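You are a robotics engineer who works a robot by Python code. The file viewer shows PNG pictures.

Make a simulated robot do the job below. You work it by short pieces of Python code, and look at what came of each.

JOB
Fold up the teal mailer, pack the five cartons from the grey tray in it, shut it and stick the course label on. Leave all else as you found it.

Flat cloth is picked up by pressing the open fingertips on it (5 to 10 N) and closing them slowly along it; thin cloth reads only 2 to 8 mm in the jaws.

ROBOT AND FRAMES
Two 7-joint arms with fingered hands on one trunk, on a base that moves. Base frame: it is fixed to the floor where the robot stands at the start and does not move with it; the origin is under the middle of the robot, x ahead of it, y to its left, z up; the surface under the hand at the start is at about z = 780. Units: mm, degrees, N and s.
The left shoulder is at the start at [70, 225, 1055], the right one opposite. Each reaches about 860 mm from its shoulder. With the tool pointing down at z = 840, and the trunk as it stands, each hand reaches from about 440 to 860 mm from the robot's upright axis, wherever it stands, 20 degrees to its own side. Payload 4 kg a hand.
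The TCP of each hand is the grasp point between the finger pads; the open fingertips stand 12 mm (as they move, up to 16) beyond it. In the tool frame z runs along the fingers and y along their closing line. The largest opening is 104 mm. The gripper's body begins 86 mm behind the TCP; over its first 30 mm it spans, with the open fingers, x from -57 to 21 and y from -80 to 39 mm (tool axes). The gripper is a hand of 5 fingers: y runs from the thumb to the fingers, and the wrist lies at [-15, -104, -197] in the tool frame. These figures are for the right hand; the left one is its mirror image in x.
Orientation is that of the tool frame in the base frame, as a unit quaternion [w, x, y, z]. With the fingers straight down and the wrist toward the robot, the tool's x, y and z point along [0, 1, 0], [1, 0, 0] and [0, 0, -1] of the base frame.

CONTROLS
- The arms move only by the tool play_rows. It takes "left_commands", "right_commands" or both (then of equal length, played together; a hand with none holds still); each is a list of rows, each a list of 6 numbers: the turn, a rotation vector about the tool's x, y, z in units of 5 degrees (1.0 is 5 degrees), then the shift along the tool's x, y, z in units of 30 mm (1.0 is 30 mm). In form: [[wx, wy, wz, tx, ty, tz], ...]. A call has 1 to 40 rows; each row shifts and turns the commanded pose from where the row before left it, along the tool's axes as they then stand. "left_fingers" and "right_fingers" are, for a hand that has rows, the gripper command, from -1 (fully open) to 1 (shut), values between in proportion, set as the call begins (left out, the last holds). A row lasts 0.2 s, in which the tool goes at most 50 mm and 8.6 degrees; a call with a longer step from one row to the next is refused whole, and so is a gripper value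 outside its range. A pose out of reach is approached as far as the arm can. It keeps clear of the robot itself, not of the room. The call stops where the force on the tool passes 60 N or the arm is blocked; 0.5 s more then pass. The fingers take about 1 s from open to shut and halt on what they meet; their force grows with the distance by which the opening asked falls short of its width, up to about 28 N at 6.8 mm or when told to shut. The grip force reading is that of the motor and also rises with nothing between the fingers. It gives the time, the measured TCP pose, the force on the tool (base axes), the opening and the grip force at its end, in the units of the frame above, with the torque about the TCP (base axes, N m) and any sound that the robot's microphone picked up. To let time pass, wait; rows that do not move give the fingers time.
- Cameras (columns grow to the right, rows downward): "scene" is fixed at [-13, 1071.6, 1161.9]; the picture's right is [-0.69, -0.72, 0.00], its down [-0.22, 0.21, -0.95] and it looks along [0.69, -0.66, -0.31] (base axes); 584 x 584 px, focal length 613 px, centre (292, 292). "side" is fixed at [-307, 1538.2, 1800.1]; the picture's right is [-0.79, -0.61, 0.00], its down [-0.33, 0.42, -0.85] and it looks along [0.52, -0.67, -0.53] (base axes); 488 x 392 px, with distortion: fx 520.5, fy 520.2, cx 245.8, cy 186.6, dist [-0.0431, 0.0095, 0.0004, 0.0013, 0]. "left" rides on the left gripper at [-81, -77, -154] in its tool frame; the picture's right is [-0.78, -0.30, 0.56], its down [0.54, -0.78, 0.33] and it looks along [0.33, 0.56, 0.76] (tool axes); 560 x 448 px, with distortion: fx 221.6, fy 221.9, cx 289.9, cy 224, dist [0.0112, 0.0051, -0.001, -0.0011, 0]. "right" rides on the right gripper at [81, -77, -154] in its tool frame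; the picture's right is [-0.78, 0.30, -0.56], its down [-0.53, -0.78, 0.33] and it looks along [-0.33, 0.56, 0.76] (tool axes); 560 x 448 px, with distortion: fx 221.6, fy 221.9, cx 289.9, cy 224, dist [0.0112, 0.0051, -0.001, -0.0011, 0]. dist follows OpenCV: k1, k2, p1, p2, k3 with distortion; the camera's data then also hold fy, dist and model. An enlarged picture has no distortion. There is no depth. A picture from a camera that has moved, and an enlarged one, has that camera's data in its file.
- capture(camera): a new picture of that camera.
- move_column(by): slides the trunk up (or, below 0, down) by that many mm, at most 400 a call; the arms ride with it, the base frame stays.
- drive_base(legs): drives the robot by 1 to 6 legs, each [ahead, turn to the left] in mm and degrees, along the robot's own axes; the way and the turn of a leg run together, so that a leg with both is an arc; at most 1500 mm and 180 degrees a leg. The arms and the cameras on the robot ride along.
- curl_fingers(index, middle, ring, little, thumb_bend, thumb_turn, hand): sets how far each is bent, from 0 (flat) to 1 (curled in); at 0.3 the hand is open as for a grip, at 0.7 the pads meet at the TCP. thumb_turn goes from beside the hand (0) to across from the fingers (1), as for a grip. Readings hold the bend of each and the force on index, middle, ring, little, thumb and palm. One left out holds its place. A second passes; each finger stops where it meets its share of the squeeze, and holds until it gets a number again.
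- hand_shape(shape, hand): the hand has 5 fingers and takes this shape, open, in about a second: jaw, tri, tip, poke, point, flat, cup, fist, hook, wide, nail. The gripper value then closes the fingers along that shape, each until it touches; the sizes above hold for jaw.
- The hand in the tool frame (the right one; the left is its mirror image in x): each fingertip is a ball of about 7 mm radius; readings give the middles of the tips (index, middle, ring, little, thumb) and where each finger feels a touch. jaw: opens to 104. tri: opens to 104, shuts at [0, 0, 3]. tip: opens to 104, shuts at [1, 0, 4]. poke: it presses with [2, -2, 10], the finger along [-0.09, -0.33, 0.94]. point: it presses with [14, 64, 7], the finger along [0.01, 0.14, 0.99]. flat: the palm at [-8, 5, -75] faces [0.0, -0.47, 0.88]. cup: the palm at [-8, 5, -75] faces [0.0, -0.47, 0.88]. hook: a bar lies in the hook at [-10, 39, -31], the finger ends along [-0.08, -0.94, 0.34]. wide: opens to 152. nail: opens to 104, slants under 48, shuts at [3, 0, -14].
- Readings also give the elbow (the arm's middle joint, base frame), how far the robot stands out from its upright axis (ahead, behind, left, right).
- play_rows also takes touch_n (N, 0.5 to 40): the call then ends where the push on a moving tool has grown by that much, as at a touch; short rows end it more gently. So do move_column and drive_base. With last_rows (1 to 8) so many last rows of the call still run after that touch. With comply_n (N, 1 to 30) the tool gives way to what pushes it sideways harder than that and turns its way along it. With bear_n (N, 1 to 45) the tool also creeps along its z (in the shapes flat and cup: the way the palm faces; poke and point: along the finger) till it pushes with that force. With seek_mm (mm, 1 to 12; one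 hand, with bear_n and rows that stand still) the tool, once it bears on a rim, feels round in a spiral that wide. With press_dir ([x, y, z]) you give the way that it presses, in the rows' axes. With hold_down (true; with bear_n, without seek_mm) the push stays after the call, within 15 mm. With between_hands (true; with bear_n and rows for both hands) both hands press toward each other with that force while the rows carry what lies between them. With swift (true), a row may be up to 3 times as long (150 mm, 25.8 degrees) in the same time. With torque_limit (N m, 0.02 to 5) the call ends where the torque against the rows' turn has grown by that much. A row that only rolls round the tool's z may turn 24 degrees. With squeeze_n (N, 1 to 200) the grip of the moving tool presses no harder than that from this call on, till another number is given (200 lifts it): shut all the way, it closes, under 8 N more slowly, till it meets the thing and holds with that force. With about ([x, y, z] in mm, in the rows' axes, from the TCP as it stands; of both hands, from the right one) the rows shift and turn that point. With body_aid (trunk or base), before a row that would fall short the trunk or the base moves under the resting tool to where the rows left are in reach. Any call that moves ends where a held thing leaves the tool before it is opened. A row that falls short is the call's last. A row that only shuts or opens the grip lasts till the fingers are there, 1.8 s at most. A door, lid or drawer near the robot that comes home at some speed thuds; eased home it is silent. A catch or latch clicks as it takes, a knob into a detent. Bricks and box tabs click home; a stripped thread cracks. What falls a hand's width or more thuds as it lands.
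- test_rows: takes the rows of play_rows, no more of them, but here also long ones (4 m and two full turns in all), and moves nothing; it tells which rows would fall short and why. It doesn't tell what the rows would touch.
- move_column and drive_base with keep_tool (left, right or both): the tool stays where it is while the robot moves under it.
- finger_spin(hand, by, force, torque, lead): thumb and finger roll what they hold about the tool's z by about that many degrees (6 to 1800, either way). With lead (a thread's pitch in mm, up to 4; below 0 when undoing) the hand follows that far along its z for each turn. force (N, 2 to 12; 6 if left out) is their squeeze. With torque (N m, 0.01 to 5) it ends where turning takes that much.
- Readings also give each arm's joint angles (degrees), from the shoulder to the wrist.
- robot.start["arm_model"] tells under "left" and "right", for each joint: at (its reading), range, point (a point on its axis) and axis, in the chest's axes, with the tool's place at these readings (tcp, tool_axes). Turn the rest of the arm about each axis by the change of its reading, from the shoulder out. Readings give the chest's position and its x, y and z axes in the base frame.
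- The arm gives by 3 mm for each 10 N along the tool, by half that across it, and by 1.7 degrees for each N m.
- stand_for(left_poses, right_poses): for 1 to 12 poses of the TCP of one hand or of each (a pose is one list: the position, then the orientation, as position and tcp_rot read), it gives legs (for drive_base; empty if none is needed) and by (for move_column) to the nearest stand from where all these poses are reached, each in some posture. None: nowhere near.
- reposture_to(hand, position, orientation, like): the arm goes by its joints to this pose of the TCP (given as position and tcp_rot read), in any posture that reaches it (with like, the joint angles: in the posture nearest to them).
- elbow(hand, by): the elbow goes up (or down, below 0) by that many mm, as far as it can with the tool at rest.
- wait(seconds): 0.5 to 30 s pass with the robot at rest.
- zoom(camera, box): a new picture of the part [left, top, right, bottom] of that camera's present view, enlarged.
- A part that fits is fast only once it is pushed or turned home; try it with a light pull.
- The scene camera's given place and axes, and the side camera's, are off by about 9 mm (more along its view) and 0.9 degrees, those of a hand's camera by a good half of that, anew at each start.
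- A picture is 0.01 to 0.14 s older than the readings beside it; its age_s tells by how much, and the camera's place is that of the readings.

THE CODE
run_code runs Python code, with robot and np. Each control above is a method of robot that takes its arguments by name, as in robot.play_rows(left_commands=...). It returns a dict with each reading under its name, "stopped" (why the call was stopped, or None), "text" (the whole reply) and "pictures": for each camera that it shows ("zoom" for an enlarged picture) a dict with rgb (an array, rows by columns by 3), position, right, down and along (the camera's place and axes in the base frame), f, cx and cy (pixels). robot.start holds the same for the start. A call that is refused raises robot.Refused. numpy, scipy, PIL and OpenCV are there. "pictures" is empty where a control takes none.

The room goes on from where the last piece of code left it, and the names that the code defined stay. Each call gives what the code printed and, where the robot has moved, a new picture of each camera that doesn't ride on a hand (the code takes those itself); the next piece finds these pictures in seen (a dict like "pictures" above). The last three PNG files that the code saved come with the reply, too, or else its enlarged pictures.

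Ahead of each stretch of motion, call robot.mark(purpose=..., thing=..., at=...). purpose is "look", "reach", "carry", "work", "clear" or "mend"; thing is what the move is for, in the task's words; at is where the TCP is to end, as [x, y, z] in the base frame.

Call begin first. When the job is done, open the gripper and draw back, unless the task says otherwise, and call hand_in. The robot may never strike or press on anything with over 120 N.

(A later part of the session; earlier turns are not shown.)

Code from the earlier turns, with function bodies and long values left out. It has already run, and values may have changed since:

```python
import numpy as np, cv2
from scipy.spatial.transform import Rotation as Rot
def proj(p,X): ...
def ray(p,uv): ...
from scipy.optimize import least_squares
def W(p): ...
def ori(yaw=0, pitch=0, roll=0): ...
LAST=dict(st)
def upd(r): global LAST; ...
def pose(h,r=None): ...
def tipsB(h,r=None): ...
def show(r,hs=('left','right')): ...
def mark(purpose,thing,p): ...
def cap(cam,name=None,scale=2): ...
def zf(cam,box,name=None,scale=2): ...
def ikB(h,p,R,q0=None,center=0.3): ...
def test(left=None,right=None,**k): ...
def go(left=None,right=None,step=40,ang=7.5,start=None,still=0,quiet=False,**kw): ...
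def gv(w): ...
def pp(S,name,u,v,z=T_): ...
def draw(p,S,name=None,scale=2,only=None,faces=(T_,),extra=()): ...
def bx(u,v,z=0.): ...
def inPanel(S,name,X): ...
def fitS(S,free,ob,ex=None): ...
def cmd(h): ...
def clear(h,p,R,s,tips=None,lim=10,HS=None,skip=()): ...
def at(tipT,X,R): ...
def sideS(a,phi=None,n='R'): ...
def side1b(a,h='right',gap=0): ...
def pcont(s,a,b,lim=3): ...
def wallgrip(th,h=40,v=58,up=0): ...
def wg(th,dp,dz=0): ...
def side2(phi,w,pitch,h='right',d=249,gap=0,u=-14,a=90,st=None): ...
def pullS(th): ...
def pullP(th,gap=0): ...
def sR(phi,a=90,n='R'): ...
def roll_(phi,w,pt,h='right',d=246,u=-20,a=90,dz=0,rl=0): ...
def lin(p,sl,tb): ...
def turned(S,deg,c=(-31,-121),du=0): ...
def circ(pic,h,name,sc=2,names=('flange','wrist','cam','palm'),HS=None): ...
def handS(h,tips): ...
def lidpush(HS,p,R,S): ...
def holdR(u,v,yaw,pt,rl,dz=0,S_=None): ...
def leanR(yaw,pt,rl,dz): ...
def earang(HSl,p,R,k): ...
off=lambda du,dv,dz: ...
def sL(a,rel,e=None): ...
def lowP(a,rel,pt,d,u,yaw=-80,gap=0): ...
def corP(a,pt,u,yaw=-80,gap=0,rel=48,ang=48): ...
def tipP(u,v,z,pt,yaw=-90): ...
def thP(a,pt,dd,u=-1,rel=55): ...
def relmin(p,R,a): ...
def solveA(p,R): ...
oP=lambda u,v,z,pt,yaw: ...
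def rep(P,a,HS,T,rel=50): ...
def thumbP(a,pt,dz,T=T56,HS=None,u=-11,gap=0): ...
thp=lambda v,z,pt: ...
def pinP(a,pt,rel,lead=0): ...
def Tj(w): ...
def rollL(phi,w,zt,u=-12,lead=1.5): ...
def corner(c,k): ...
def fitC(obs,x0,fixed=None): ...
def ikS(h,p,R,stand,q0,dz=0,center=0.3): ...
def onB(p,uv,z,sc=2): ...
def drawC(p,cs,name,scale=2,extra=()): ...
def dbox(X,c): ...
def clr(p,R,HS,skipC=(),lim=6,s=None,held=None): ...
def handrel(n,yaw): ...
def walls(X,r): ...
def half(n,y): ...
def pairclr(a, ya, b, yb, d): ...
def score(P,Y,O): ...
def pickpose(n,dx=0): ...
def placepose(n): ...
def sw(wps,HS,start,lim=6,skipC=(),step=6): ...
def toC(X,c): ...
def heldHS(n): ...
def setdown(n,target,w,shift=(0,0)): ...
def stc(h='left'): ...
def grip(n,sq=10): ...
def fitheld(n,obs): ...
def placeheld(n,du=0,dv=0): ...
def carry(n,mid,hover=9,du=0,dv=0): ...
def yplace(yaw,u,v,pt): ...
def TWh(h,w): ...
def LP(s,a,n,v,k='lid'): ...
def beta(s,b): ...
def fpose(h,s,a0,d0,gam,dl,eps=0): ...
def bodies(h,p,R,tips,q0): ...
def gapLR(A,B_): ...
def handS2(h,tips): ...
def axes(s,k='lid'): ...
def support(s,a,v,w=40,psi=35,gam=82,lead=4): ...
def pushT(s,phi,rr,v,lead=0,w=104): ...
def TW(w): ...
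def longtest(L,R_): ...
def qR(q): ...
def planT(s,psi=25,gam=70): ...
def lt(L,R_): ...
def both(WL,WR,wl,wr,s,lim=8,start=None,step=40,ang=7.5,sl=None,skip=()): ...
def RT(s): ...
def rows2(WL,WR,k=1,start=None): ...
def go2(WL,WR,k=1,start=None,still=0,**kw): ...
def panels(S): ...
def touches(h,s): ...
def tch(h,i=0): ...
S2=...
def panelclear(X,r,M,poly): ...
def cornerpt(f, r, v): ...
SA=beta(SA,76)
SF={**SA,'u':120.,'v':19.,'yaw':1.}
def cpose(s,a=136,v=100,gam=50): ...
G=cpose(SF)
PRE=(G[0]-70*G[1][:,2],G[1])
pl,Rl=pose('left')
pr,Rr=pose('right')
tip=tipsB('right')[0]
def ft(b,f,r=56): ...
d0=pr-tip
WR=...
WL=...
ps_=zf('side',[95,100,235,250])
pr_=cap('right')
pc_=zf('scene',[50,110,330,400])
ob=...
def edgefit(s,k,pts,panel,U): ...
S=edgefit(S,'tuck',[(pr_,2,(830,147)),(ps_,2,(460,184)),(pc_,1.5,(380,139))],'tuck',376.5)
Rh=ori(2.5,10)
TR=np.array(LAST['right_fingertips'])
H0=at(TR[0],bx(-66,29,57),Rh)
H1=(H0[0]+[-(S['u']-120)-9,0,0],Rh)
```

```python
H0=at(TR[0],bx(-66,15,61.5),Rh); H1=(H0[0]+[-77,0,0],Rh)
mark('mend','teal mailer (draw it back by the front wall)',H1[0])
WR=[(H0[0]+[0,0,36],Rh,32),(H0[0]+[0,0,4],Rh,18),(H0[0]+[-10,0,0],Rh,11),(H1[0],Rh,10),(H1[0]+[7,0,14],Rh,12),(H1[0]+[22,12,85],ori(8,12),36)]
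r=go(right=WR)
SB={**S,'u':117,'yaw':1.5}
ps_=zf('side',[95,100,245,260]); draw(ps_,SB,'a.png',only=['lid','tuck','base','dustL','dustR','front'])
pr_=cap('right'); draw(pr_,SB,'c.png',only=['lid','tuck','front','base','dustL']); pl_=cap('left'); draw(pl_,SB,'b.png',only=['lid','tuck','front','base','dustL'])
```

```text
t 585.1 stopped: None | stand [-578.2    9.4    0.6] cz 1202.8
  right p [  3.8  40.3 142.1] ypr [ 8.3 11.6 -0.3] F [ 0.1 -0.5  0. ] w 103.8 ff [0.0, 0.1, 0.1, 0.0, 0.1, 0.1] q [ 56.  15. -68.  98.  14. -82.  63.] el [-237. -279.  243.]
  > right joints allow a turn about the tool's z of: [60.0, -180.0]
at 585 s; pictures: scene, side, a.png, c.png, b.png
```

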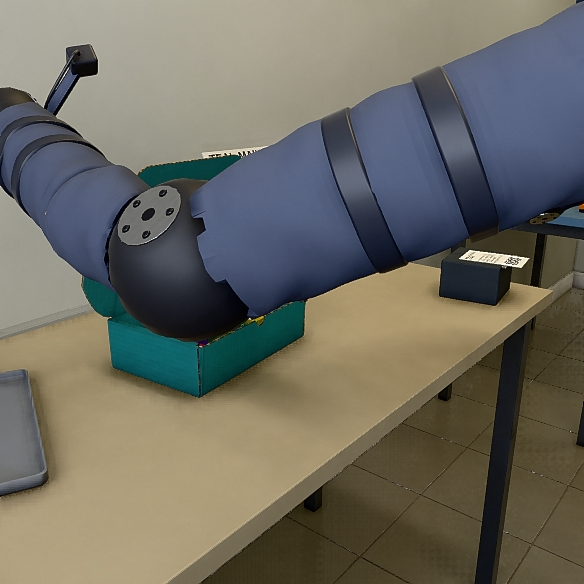

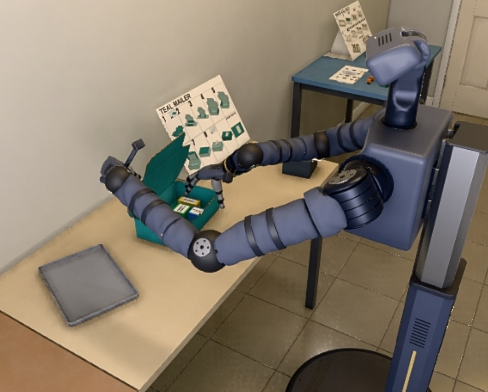

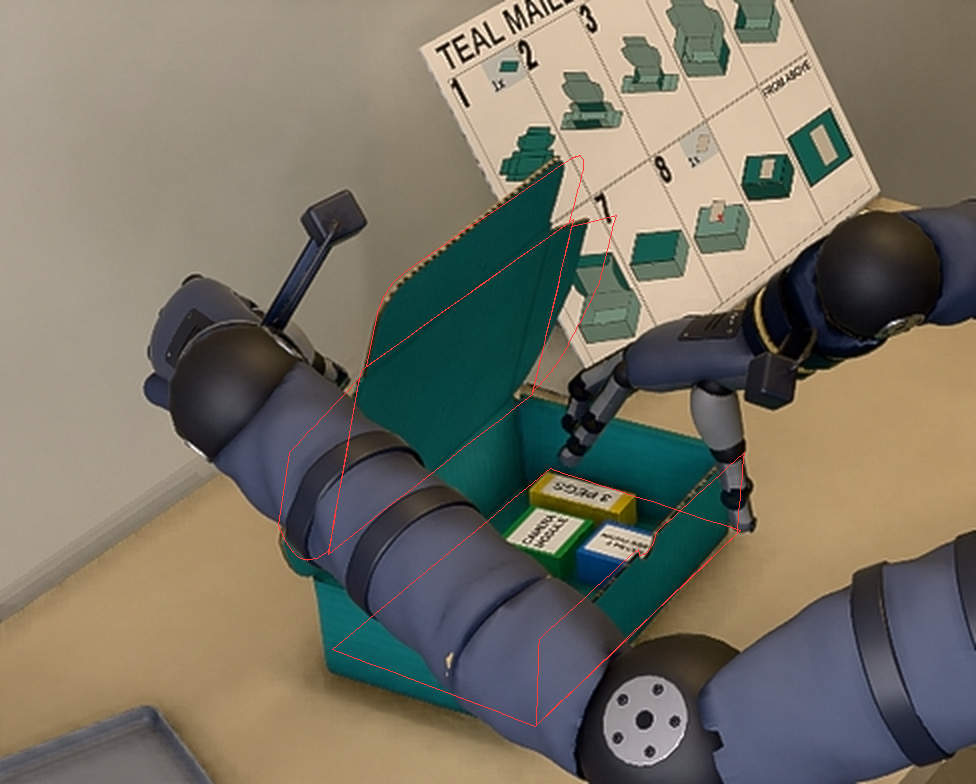

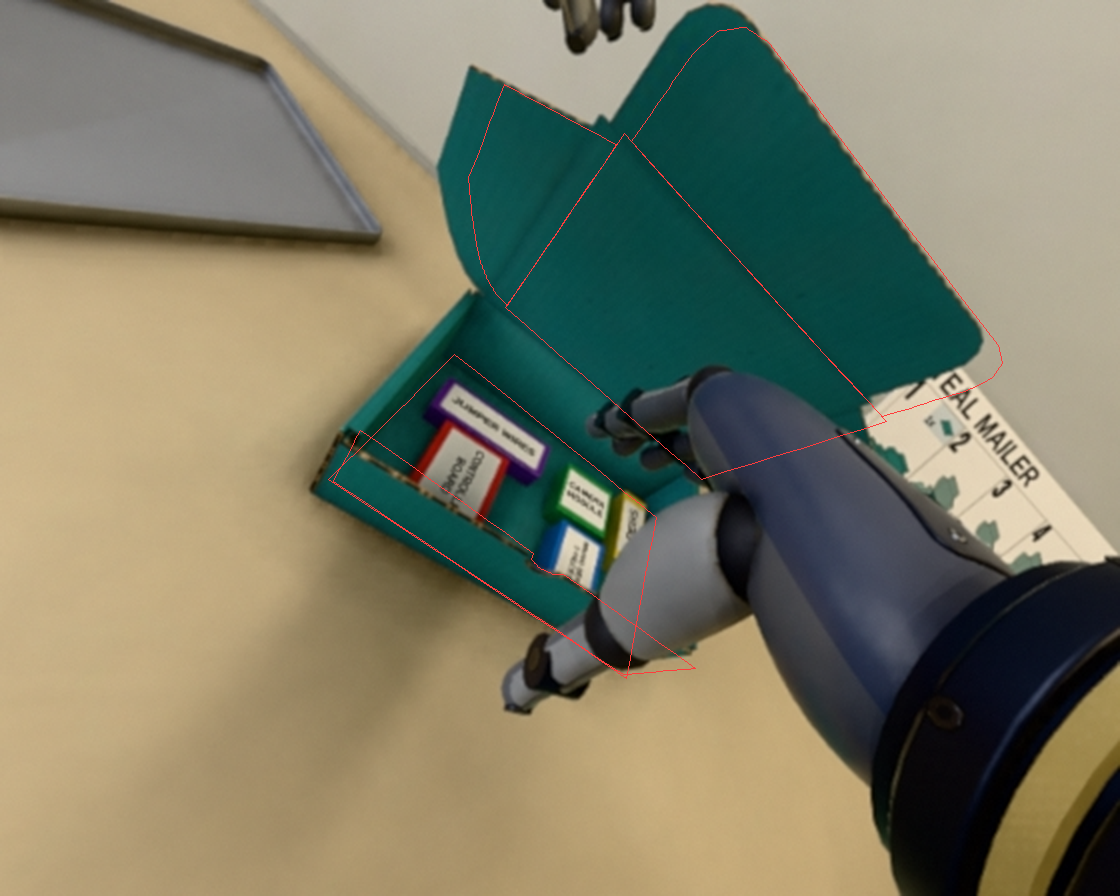

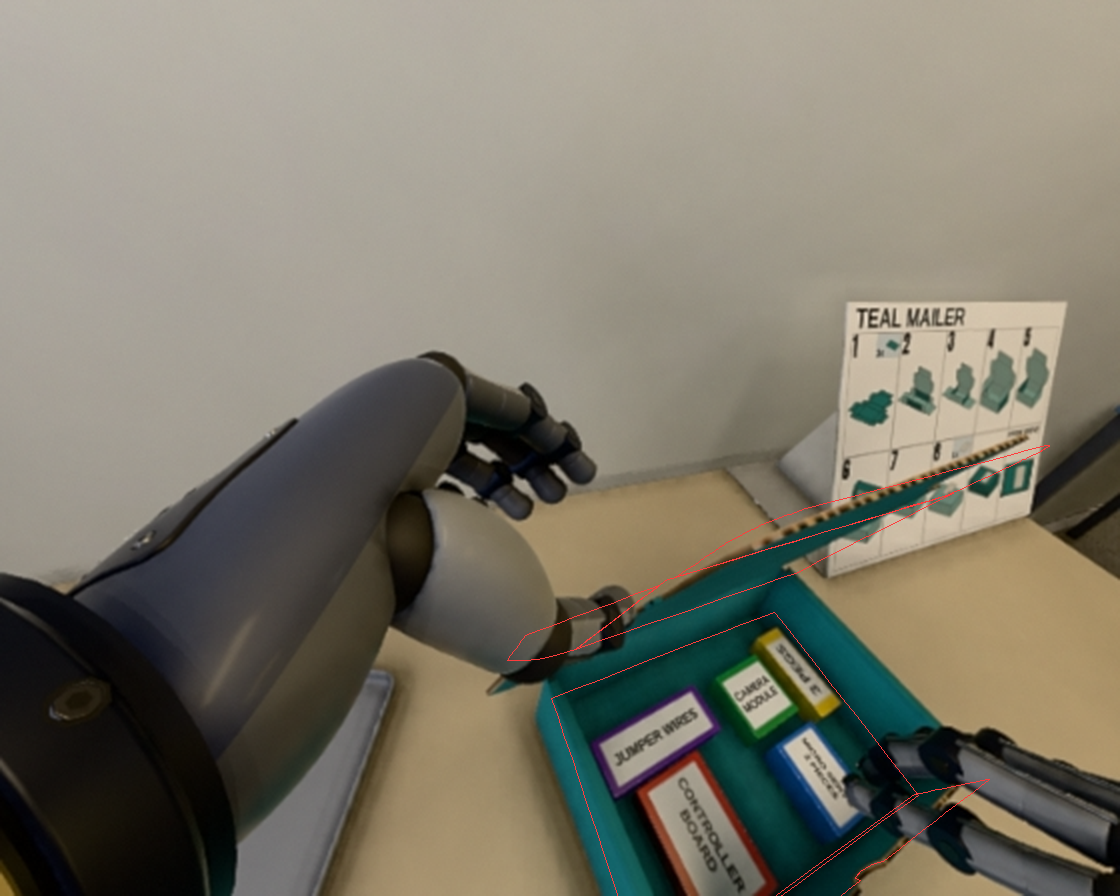

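```python
ob=[(ps_,2,(328,669),'base',82.7,127,0),(ps_,2,(588,220),'dustR',283,-176.5),(ps_,2,(514,397),'back',152.2,-123),
(pr_,2,(472,67),'dustL',283,176.5),(pr_,2,(438,166),'dustL',222,176.5),(pr_,2,(602,116),'lid',311.5,114.5),(pr_,2,(311,492),'base',-82.7,127,0),(pr_,2,(338,436),'front',-152.5,123),(pr_,2,(862,407),'lid',311.5,-114.5),(pr_,2,(476,289),'back',152.2,123),
(pl_,2,(488,693),'dustL',283,176.5),(pl_,2,(786,565),'back',152.2,-123)]
pc_=zf('scene',[90,250,330,420],None); ob+=[(pc_,1,tuple(proj(pc_,W([0,0,0]))),'base',0,0,0)][:0]
S=fitS(SB,['u','v','yaw','lid','back'],ob); print('beta',180-S['back']-S['lid'])
S=edgefit(S,'tuck',[(pr_,2,(870,187)),(ps_,2,(480,214)),(pl_,2,(900,487))],'tuck',376.5)
draw(pc_,S,'a.png',1.5,only=['base','front','back']); draw(pl_,S,'b.png',only=['lid','tuck','front','base','dustL'])
G=cpose(S); PRE=(G[0]-52*G[1][:,2],G[1]); a_,v_,n_=axes(S)
WL=[(PRE[0]-12*G[1][:,2],PRE[1],20),(G[0],G[1],14)]
def RT(s): return ori(s['yaw']+24,18)
ST=beta(S,86)
def planT(s):
    ph=[0,12,24,36,48,60,72,84,96,108]; rr=np.interp(ph,[0,40,108],[55,52,50])
    return ph,[pushT(s,p,r,93,lead=np.interp(p,[0,15,60,108],[0,6,6,2])) for p,r in zip(ph,rr)]
ph,R_=planT(ST); a2,v2,n2=axes(ST)
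WR=[(np.array([0,60,240.]),ori(16,15)),(R_[0][0]+42*a2+75*n2,R_[0][1]),(R_[0][0]+34*a2+5*n2,R_[0][1]),(R_[0][0]+20*a2-7*n2,R_[0][1],15),(R_[0][0]-6*n2,R_[0][1],12)]
both(WL,WR,44,104,S,lim=12); test(WL,WR)
G2=cpose(ST); both([G2]*9,R_[1:],3,104,ST,lim=4,start={'left':G2,'right':R_[0]},sl=lambda f:{**ST,'tuck':108*f})
```

```text
{'u': 115.79, 'v': 30.06, 'yaw': 5.88, 'lid': 23.3, 'back': 84.58} res [2.  2.3 1.  1.8 1.2 1.8 2.7 1.8 4.5 0.4 8.2 4.2] []
beta 72.12
tuck [-3.7] [ 1.7 -2.   1.3]
rows 12 gap (36, 'i1', 'iT', 12.0) q {'left': array([ 46.,  26., -32.,  72.,  70., -38.,  21.]), 'right': array([ 81.,   6., -73.,  62.,  49., -50.,  31.])}
  left {}
  right {}
rows 12 every row is in reach
left fingertips at the last pose, as now bent (base frame): [[757.0, 670.0, 994.0], [758.0, 681.0, 982.0], [758.0, 696.0, 972.0], [758.0, 715.0, 969.0], [701.0, 664.0, 973.0]]
right fingertips at the last pose, as now bent (base frame): [[770.0, 672.0, 1065.0], [781.0, 659.0, 1065.0], [790.0, 645.0, 1068.0], [791.0, 627.0, 1084.0], [684.0, 599.0, 1029.0]]
rows 9 gap (27, 't2', 'iT', 8.7) q {'left': array([ 59.,  22., -36.,  53.,  76., -49.,  23.]), 'right': array([ 70.,  12., -72.,  80.,  34., -54.,  42.])}
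  left {'t2>tuck': (-2.0, 9.0), 'tT>lid': (-0.3, 0.3), 'iT>lid': (0.1, 0.3), 'mT>lid': (0.1, 0.3), 't2>lid': (0.9, 0.3), 'rT>dustL': (1.3, 0.3), 't2>dustL': (1.6, 0.3), 'rT>lid': (2.8, 0.3), 'mT>dustL': (3.7, 0.3), 'lT>dustL': (3.8, 0.3)}
  right {'i3>tuck': (-8.4, 1.0), 'iT>tuck': (-8.4, 3.3), 'mT>tuck': (-5.6, 8.3), 'rT>tuck': (-4.3, 9.0), 'i2>tuck': (-2.4, 2.3), 'm3>tuck': (0.3, 9.0), 'r3>tuck': (2.0, 9.0), 'm2>tuck': (3.6, 1.0)}
at 585 s; pictures: scene, side, a.png, b.png
```

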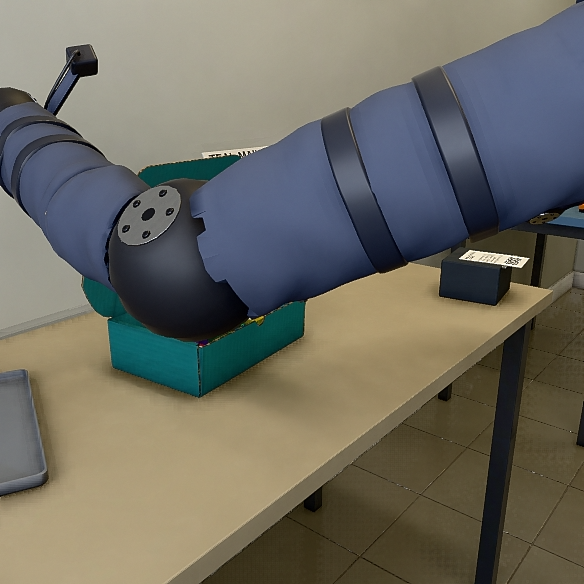

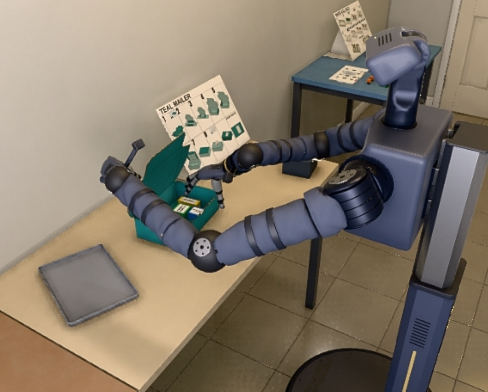

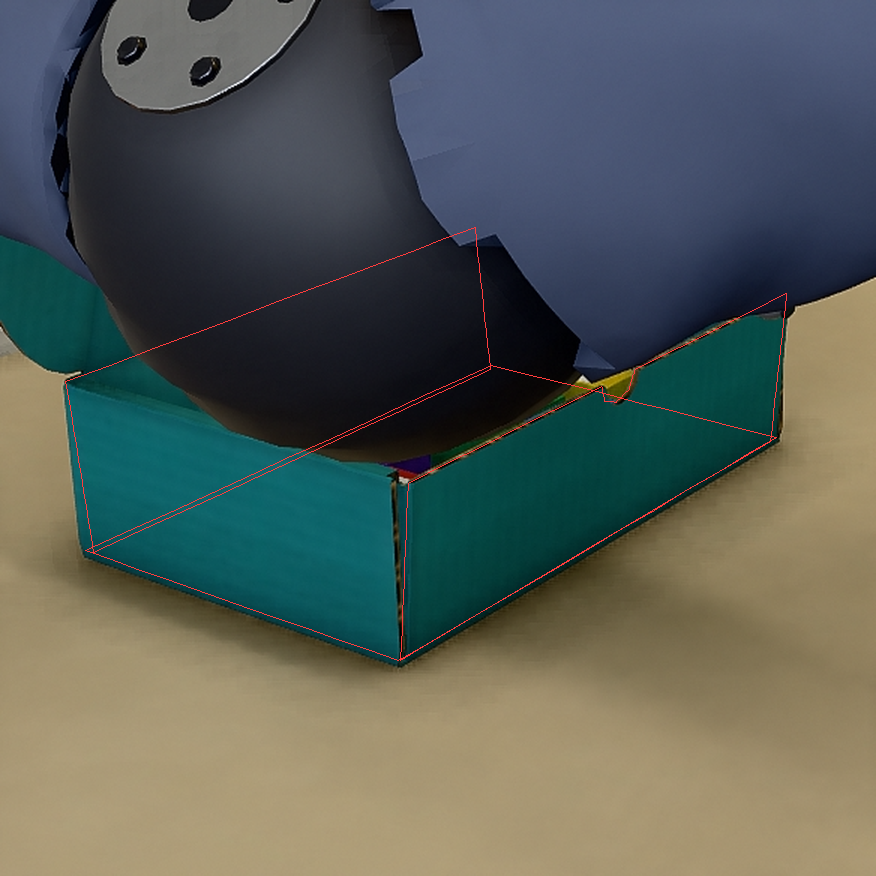

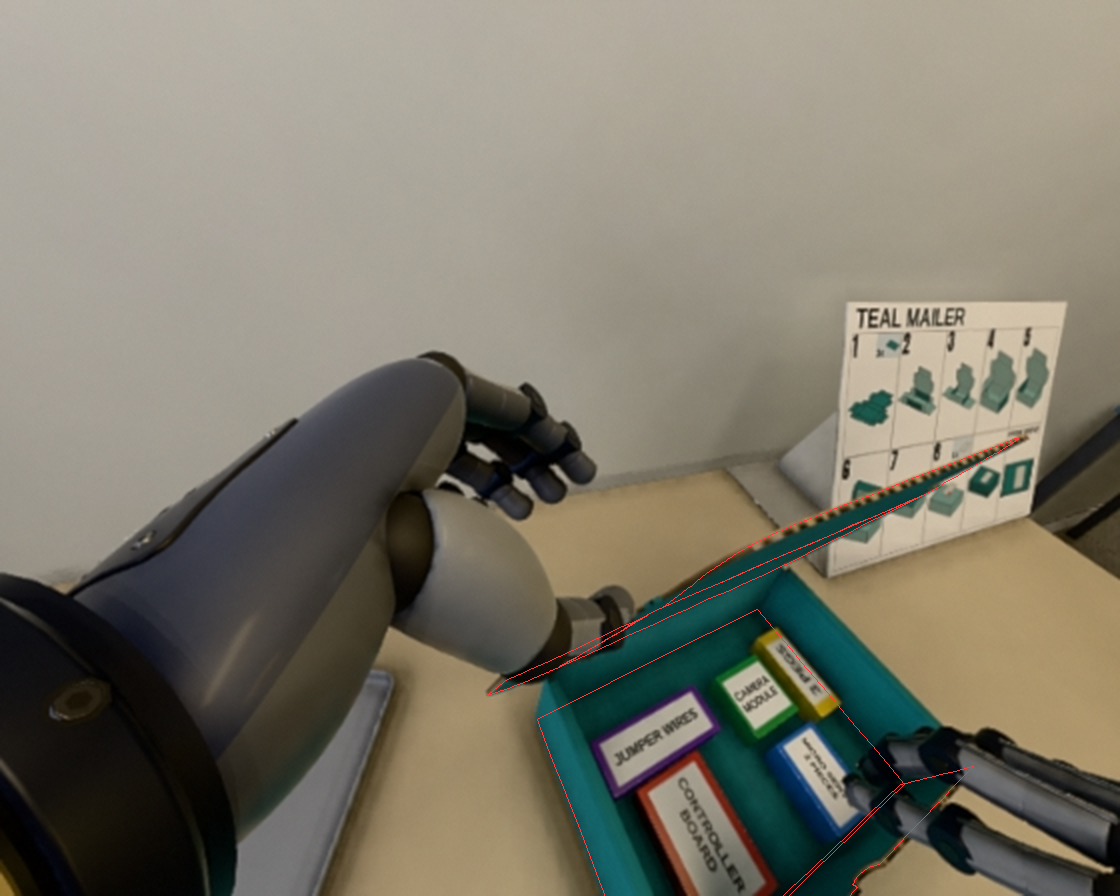

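```python
S['lid']-=0.8; S['tuck']=0
def cpose(s,a=131,v=100,gam=54): return fpose('left',{**s,'dustL':0},a,v-114.5,gam,3)
G=cpose(S); G2=cpose(ST)
print(clear('left',*G2,{**ST,'tuck':110},HS=handS2('left',TWh('left',3)),lim=9),ikB('left',*G2)[0].round())
WL=[(G[0]-66*G[1][:,2],G[1],20),(G[0],G[1],14)]
both(WL,WR,44,104,S,lim=12)
mark('reach','lid corner and tuck flap of the teal mailer',G[0])
r=go(WL,WR)
print('left tips',[(inPanel(S,'lid',x)-[152.2,0,1.4]).round(1) for x in tipsB('left')])
pl_=cap('left'); draw(pl_,S,'b.png',only=['lid','tuck','dustL']); pr_=cap('right'); draw(pr_,S,'c.png',only=['lid','tuck','dustL']); ps_=zf('side',[95,100,245,260]); draw(ps_,S,'a.png',only=['lid','tuck','dustL','dustR'])
```

```text
{'tT>lid': -0.3, 'iT>lid': 0.1, 'mT>lid': 0.1, 't2>lid': 0.9, 'rT>dustL': 1.3, 't2>dustL': 1.5, 't2>tuck': 2.0, 'rT>lid': 2.2, 'lT>dustL': 3.8, 'mT>dustL': 4.2, 'i3>lid': 5.5, 'm3>lid': 6.2, 'l3>dustL': 6.8, 'm3>dustL': 7.4, 'tT>dustL': 7.4, 'r3>dustL': 7.8} [ 59.  22. -37.  51.  83. -46.  19.]
rows 12 gap (41, 'i1', 'iT', 12.0) q {'left': array([ 45.,  23., -26.,  68.,  75., -40.,  13.]), 'right': array([ 81.,   6., -73.,  62.,  49., -50.,  31.])}
  left {}
  right {}
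t 588.0 stopped: None | stand [-578.2    9.4    0.6] cz 1200.5
  left p [155.1 136.6 200.5] ypr [  3.3  15.6 -53.1] F [ 0.3 -0.8  0.6] w 44.4 ff [0.0, 0.1, 0.1, 0.0, 0.0, 0.0] q [ 49.  28. -38.  68.  82. -33.  16.] el [-281.  380.  237.]
  right p [147.   98.7 269.1] ypr [29.8 18.4  0.2] F [-0.5 -0.2  0.8] w 103.8 ff [0.0, 0.0, 0.0, 0.0, 0.0, 0.0] q [ 74.   3. -59.  62.  40. -56.  24.] el [-189. -214.  344.]
  > left joints allow a turn about the tool's z of: [0.0, 0.0]
  > right joints allow a turn about the tool's z of: [70.0, -50.0]
left tips [array([135.9,  94.3, -30.5]), array([121.6, 104.7, -29.6]), array([110.5, 117.6, -30.3]), array([104.8, 136.2, -33.6]), array([132.5, 101.3,  28.5])]
at 588 s; pictures: scene, side, b.png, c.png, a.png
```

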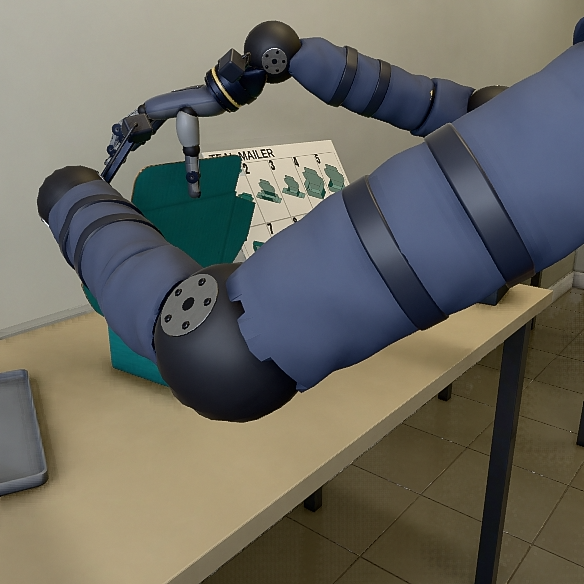

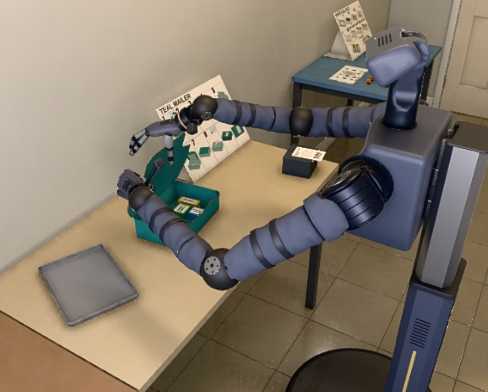

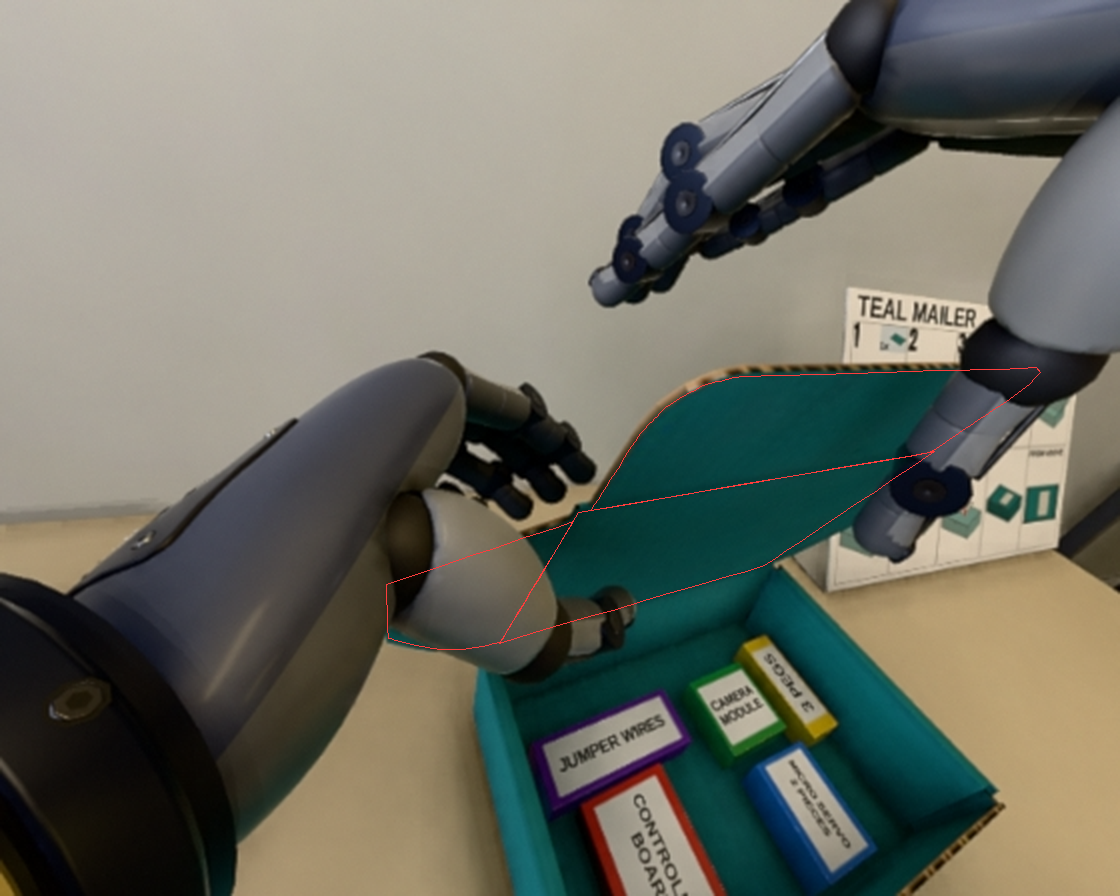

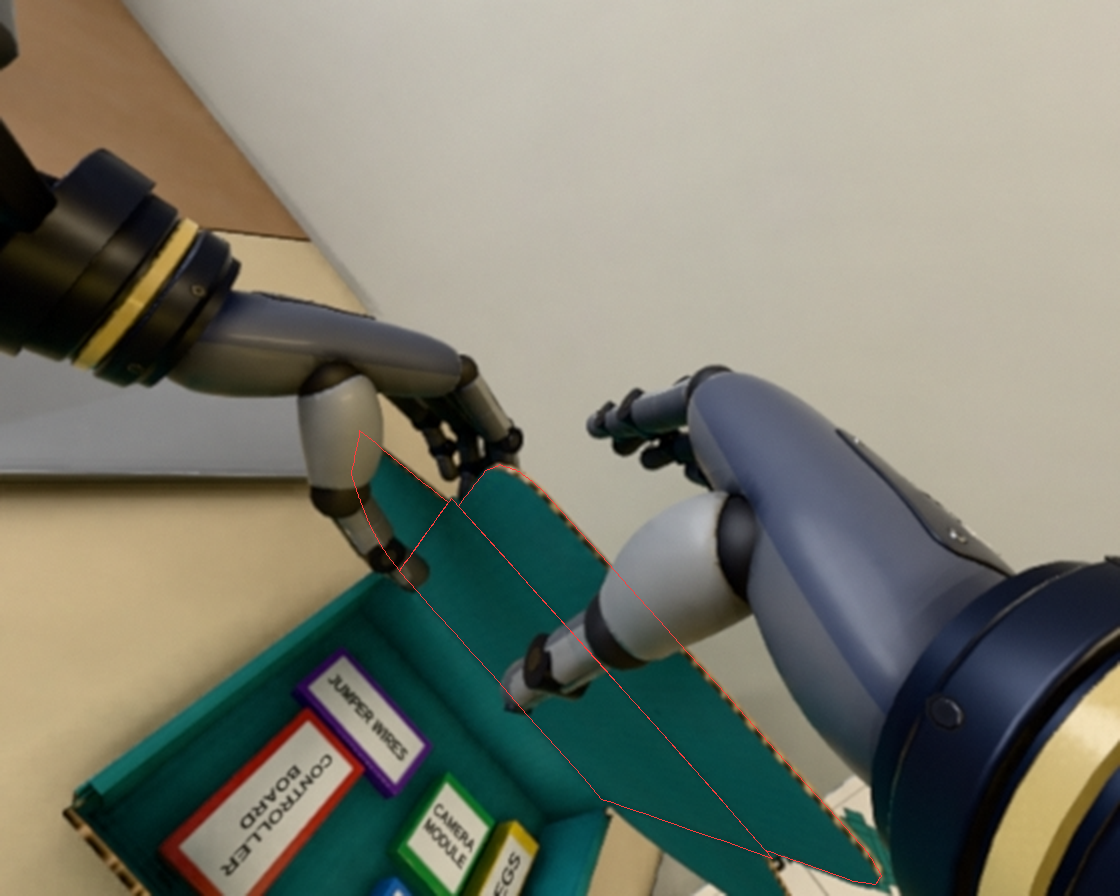

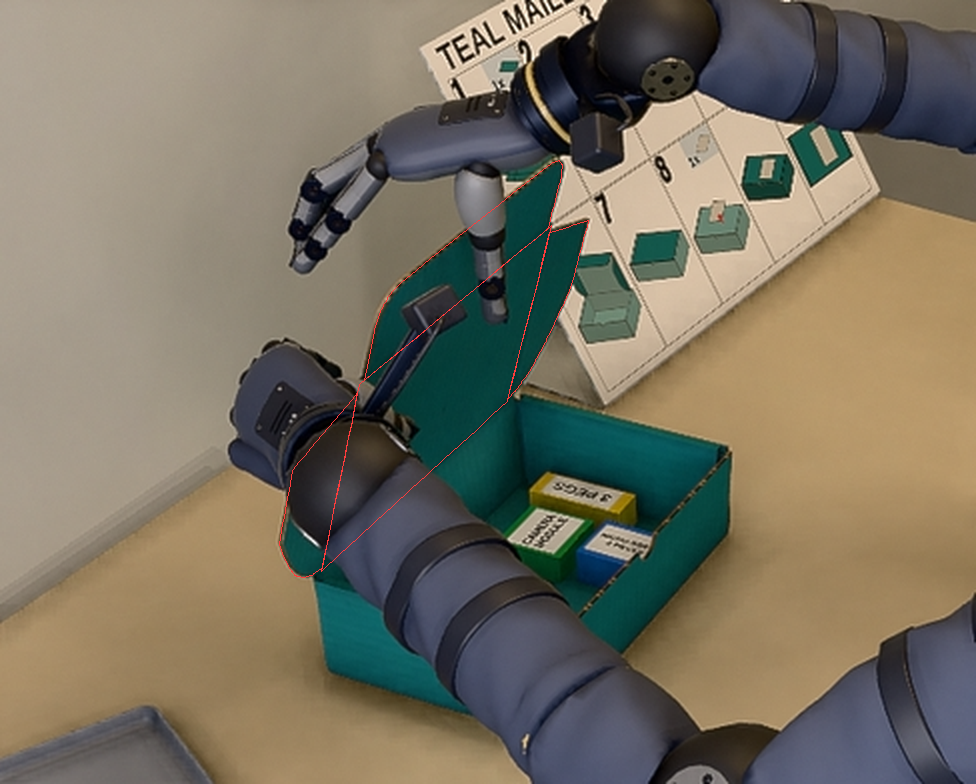

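```python
pa=zf('side',[95,100,245,260],'a.png',1.6)
pb=zf('scene',[60,110,320,400],'b.png',1.6)
pc=cap('left','c.png',1.8)
print(pose('left'),cmd('left')[0],pose('right')[0])
for t in tipsB('left'): print((inPanel(S,'lid',t)-[152.2,0,1.4]).round(1))
print(G[0],G2[0],ST['lid'],ph,[r[0].round() for r in R_])
```

```text
(array([155.1, 136.6, 200.5]), array([[ 0.2,  1. ,  0.2],
       [ 0.6,  0.1, -0.8],
       [-0.8,  0.3, -0.6]])) [154.3 135.9 200.2] [147.   98.7 269.1]
[135.9  94.3 -30.5]
[121.6 104.7 -29.6]
[110.5 117.6 -30.3]
[104.8 136.2 -33.6]
[132.5 101.3  28.5]
[154.1 137.4 199.2] [183.7 140.4 204.7] 9.420000000000002 [0, 12, 24, 36, 48, 60, 72, 84, 96, 108] [array([141.,  97., 271.]), array([125.,  96., 269.]), array([114.,  94., 264.]), array([105.,  94., 257.]), array([ 97.,  93., 249.]), array([ 91.,  92., 240.]), array([ 88.,  92., 231.]), array([ 86.,  92., 222.]), array([ 86.,  92., 212.]), array([ 88.,  92., 203.])]
at 588 s; pictures: scene, side, a.png, b.png, c.png
```

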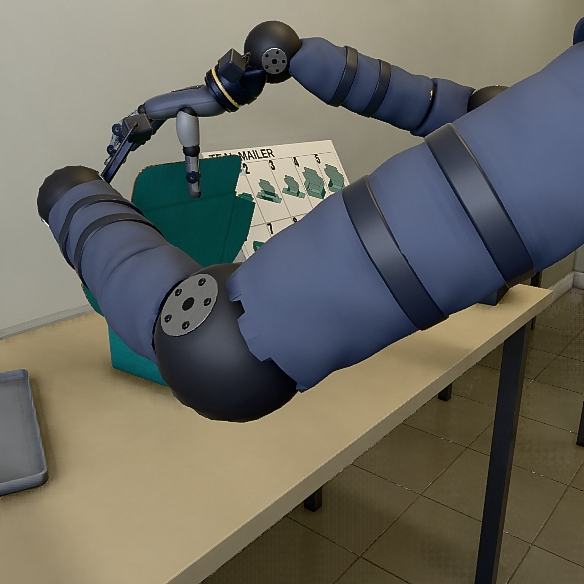

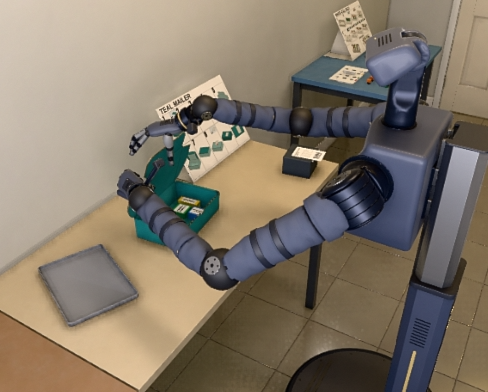

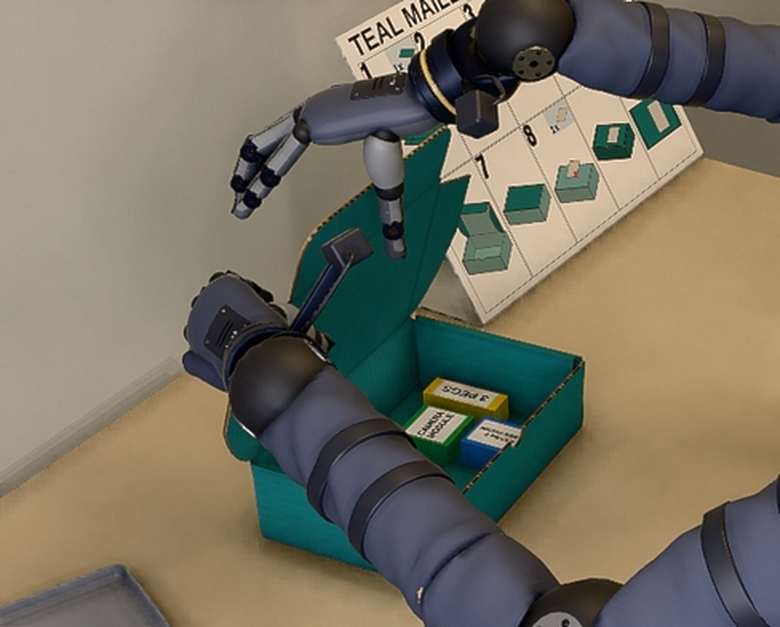

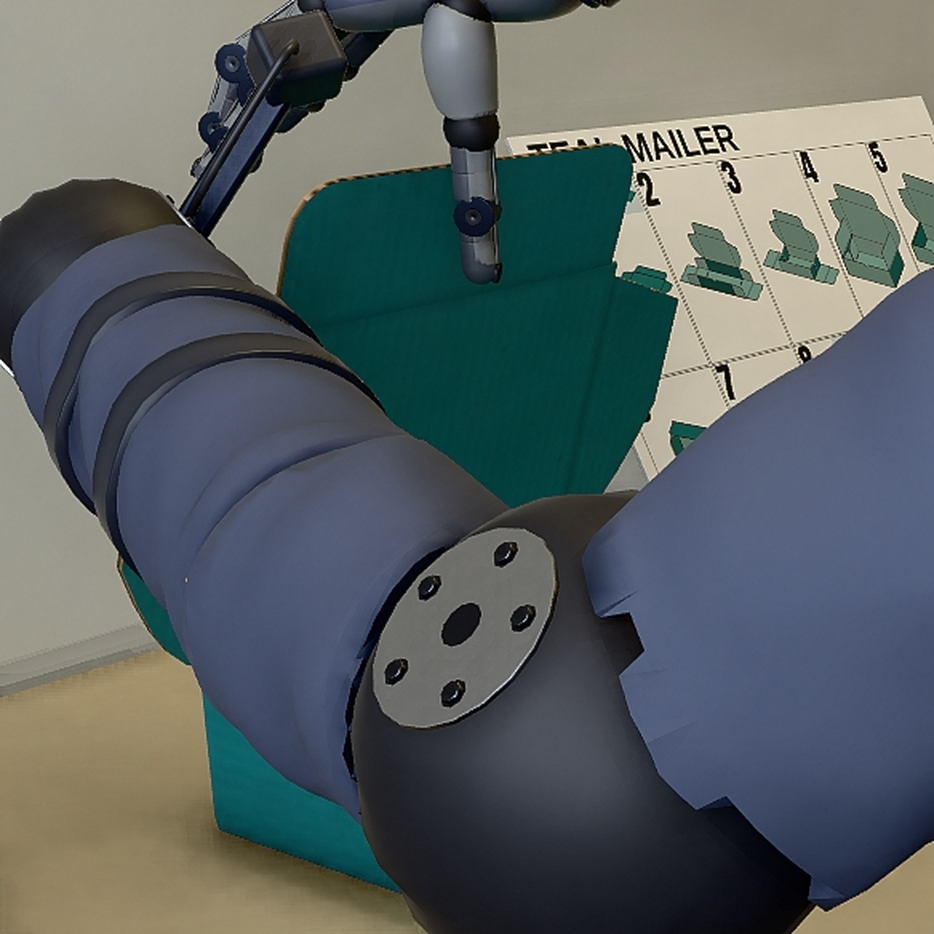

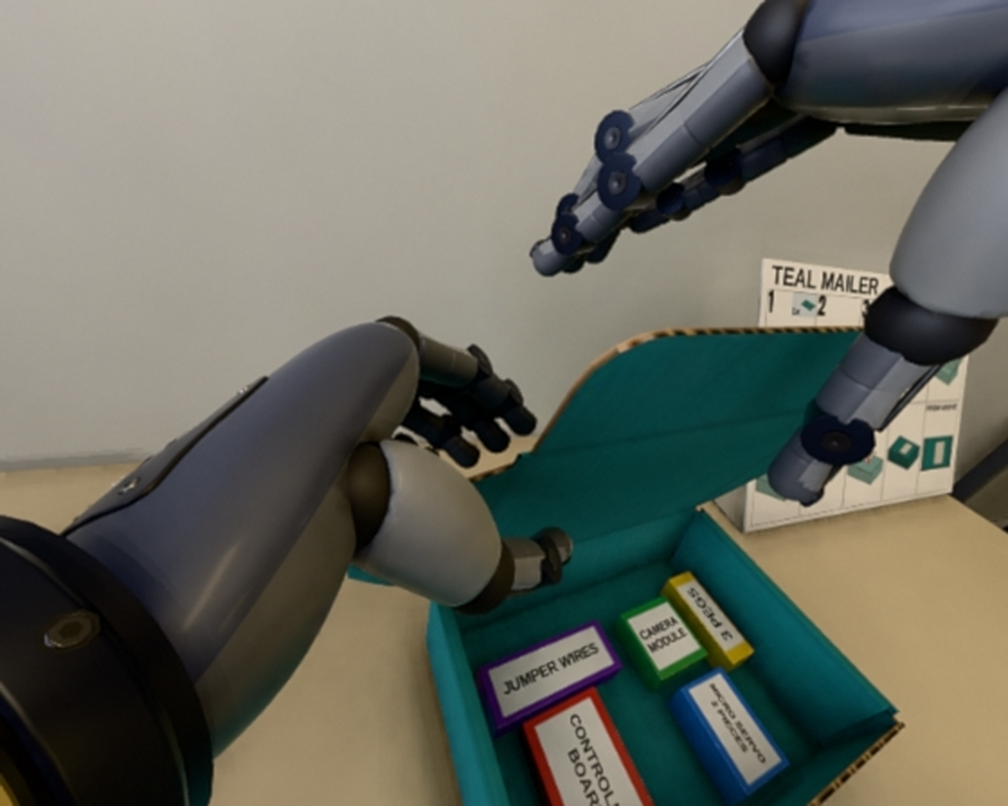

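```python
mark('reach','teal mailer lid',G[0])
r=upd(robot.play_rows(left_commands=[[0]*6]*2,left_fingers=1)); show(r,['left']); touches('left',S)
pc=cap('left','c.png',1.8); draw(pc,S,'c.png',1.8,only=['lid','tuck','dustR','front','stR','stL'])
```

```text
t 590.6 stopped: None | stand [-578.2    9.4    0.6] cz 1200.5
  left p [155.4 136.6 201. ] ypr [  3.2  15.7 -53. ] F [-0.1  0.8  0.4] w 0.1 ff [14.9, 4.8, 5.3, 0.8, 24.9, 0.0] q [ 49.  28. -37.  68.  82. -33.  16.] el [-281.  380.  238.]
  > left_mean force: [0.31, 0.32, 0.23]
  > left_touch: [[-6.3, 0.6, 3.8], [10.0, -1.4, 2.8], [28.3, -2.1, 0.7], [42.2, -4.1, -11.8], [0.0, -4.0, 2.3]]
  > right_mean force: [-0.09, 0.11, -0.02]
  > left joints allow a turn about the tool's z of: [0.0, 0.0]
left i [155.6 129.8 203.8] lid [137.2  95.1  -2.2] tuck [-22.1  95.1  -2.2]
left m [156.4 140.4 191.3] lid [124.7 105.6  -0.4] tuck [-34.6 105.6  -0.4]
left r [158.7 153.3 178.3] lid [111.2 118.2   0.1] tuck [-48.1 118.2   0.1]
left l [156.7 171.5 174.3] lid [107.4 136.5   1.3] tuck [-51.9 136.5   1.3]
left t [152.  134.6 198.6] lid [133.1 100.2   2.3] tuck [-26.2 100.2   2.3]
at 591 s; pictures: scene, side, c.png
```

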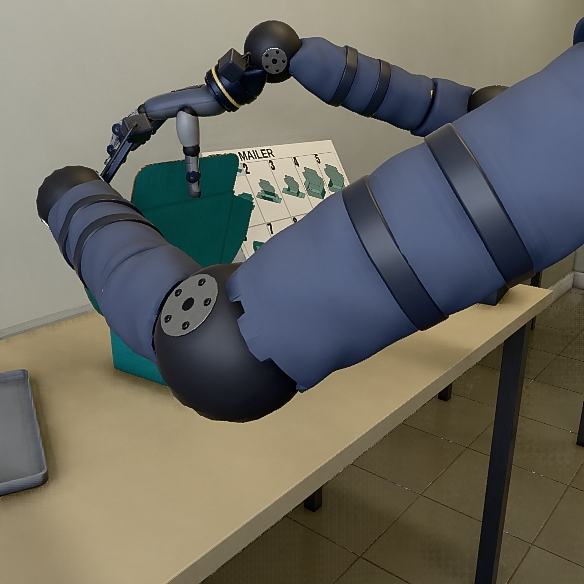

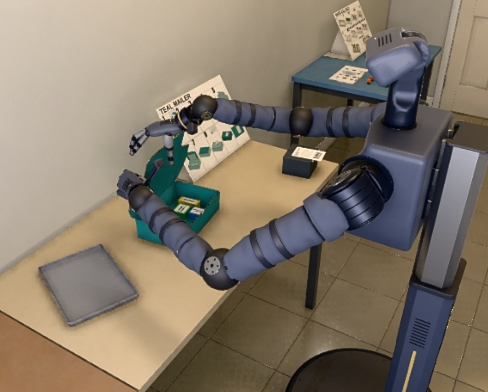

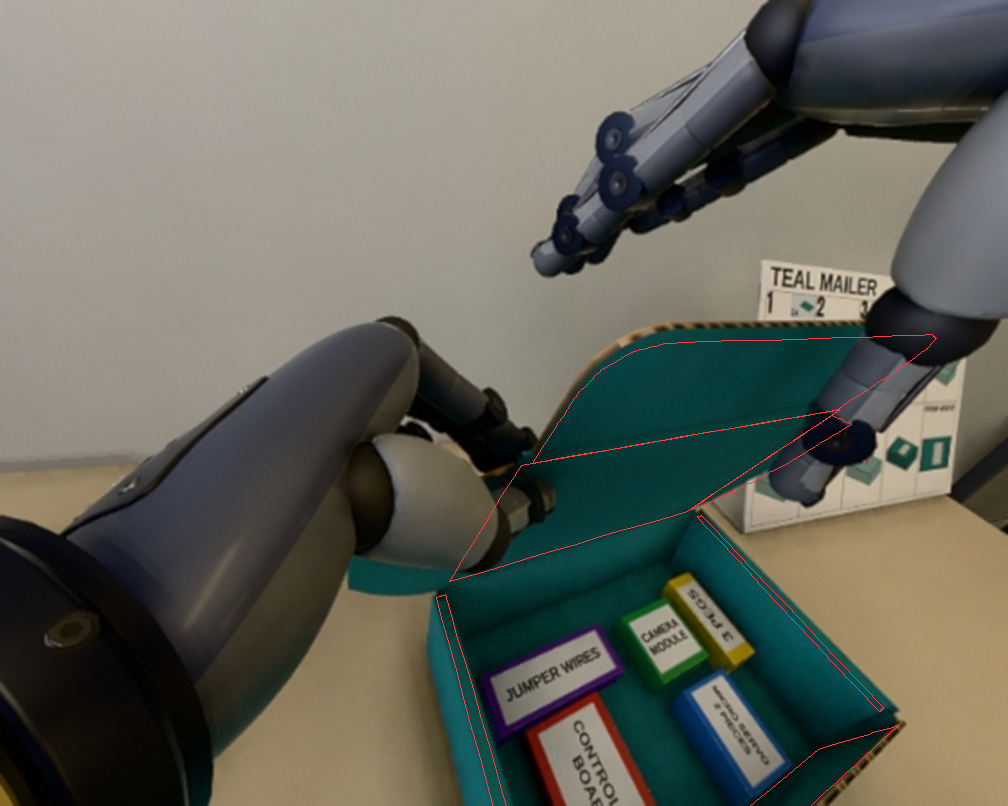

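```python
mark('work','teal mailer lid',G2[0])
a_,v_,n_=axes(ST); pd=(G2[1].T@(-a_)).round(3).tolist(); print(pd)
WLp=[cpose(beta(S,b)) for b in (77.3,81.7,86)]
r=go2(WLp,None,1,start={'left':stc('left')},still=3,bear_n=9,press_dir=pd,hold_down=True)
touches('left',ST)
pc=cap('left','c.png',1.8); draw(pc,ST,'c.png',1.8,only=['lid','tuck','dustR','front','stR','stL'])
pb=zf('scene',[60,110,320,400]); draw(pb,ST,'b.png',1.6,only=['lid','tuck','dustR','outL','front'])
```

```text
[0.809, 0.031, 0.587]
t 592.2 stopped: None | stand [-578.2    9.4    0.6] cz 1201.4
  left p [183.3 140.2 203.5] ypr [  3.4   2.7 -54.5] F [-1.1 -1.   8.2] w 0.1 ff [14.3, 4.2, 6.1, 0.3, 26.7, 0.0] q [ 59.  22. -38.  50.  86. -45.  17.] el [-239.  350.  277.]
  > left_mean force: [-1.58, -0.79, 7.71]
  > left_touch: [[-6.6, -1.2, 4.3], [10.5, -1.5, 3.6], [27.5, -1.4, 1.5], [40.3, -3.9, -11.4], [-1.5, -3.5, 1.3]]
  > right_mean force: [0.84, 0.68, 0.4]
  > right_touch: [[9.0, 44.3, -10.7], -, -, -, -]
  > left joints allow a turn about the tool's z of: [30.0, -70.0]
left i [182.4 132.8 206.3] lid [134.8  95.4   1.8] tuck [-24.6  95.4   0.2]
left m [182.2 143.3 192.8] lid [121.2 105.8   1.9] tuck [-38.1 105.8  -0.5]
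left r [182.2 154.9 180.2] lid [108.6 117.4   1.6] tuck [-50.7 117.4  -1.7]
left l [178.8 172.7 177.1] lid [105.7 135.4   3.4] tuck [-53.7 135.4  -0.1]
left t [179.9 138.1 203.8] lid [132.4 100.9   3.9] tuck [-27.1 100.9   2.1]
at 592 s; pictures: scene, side, c.png, b.png
```

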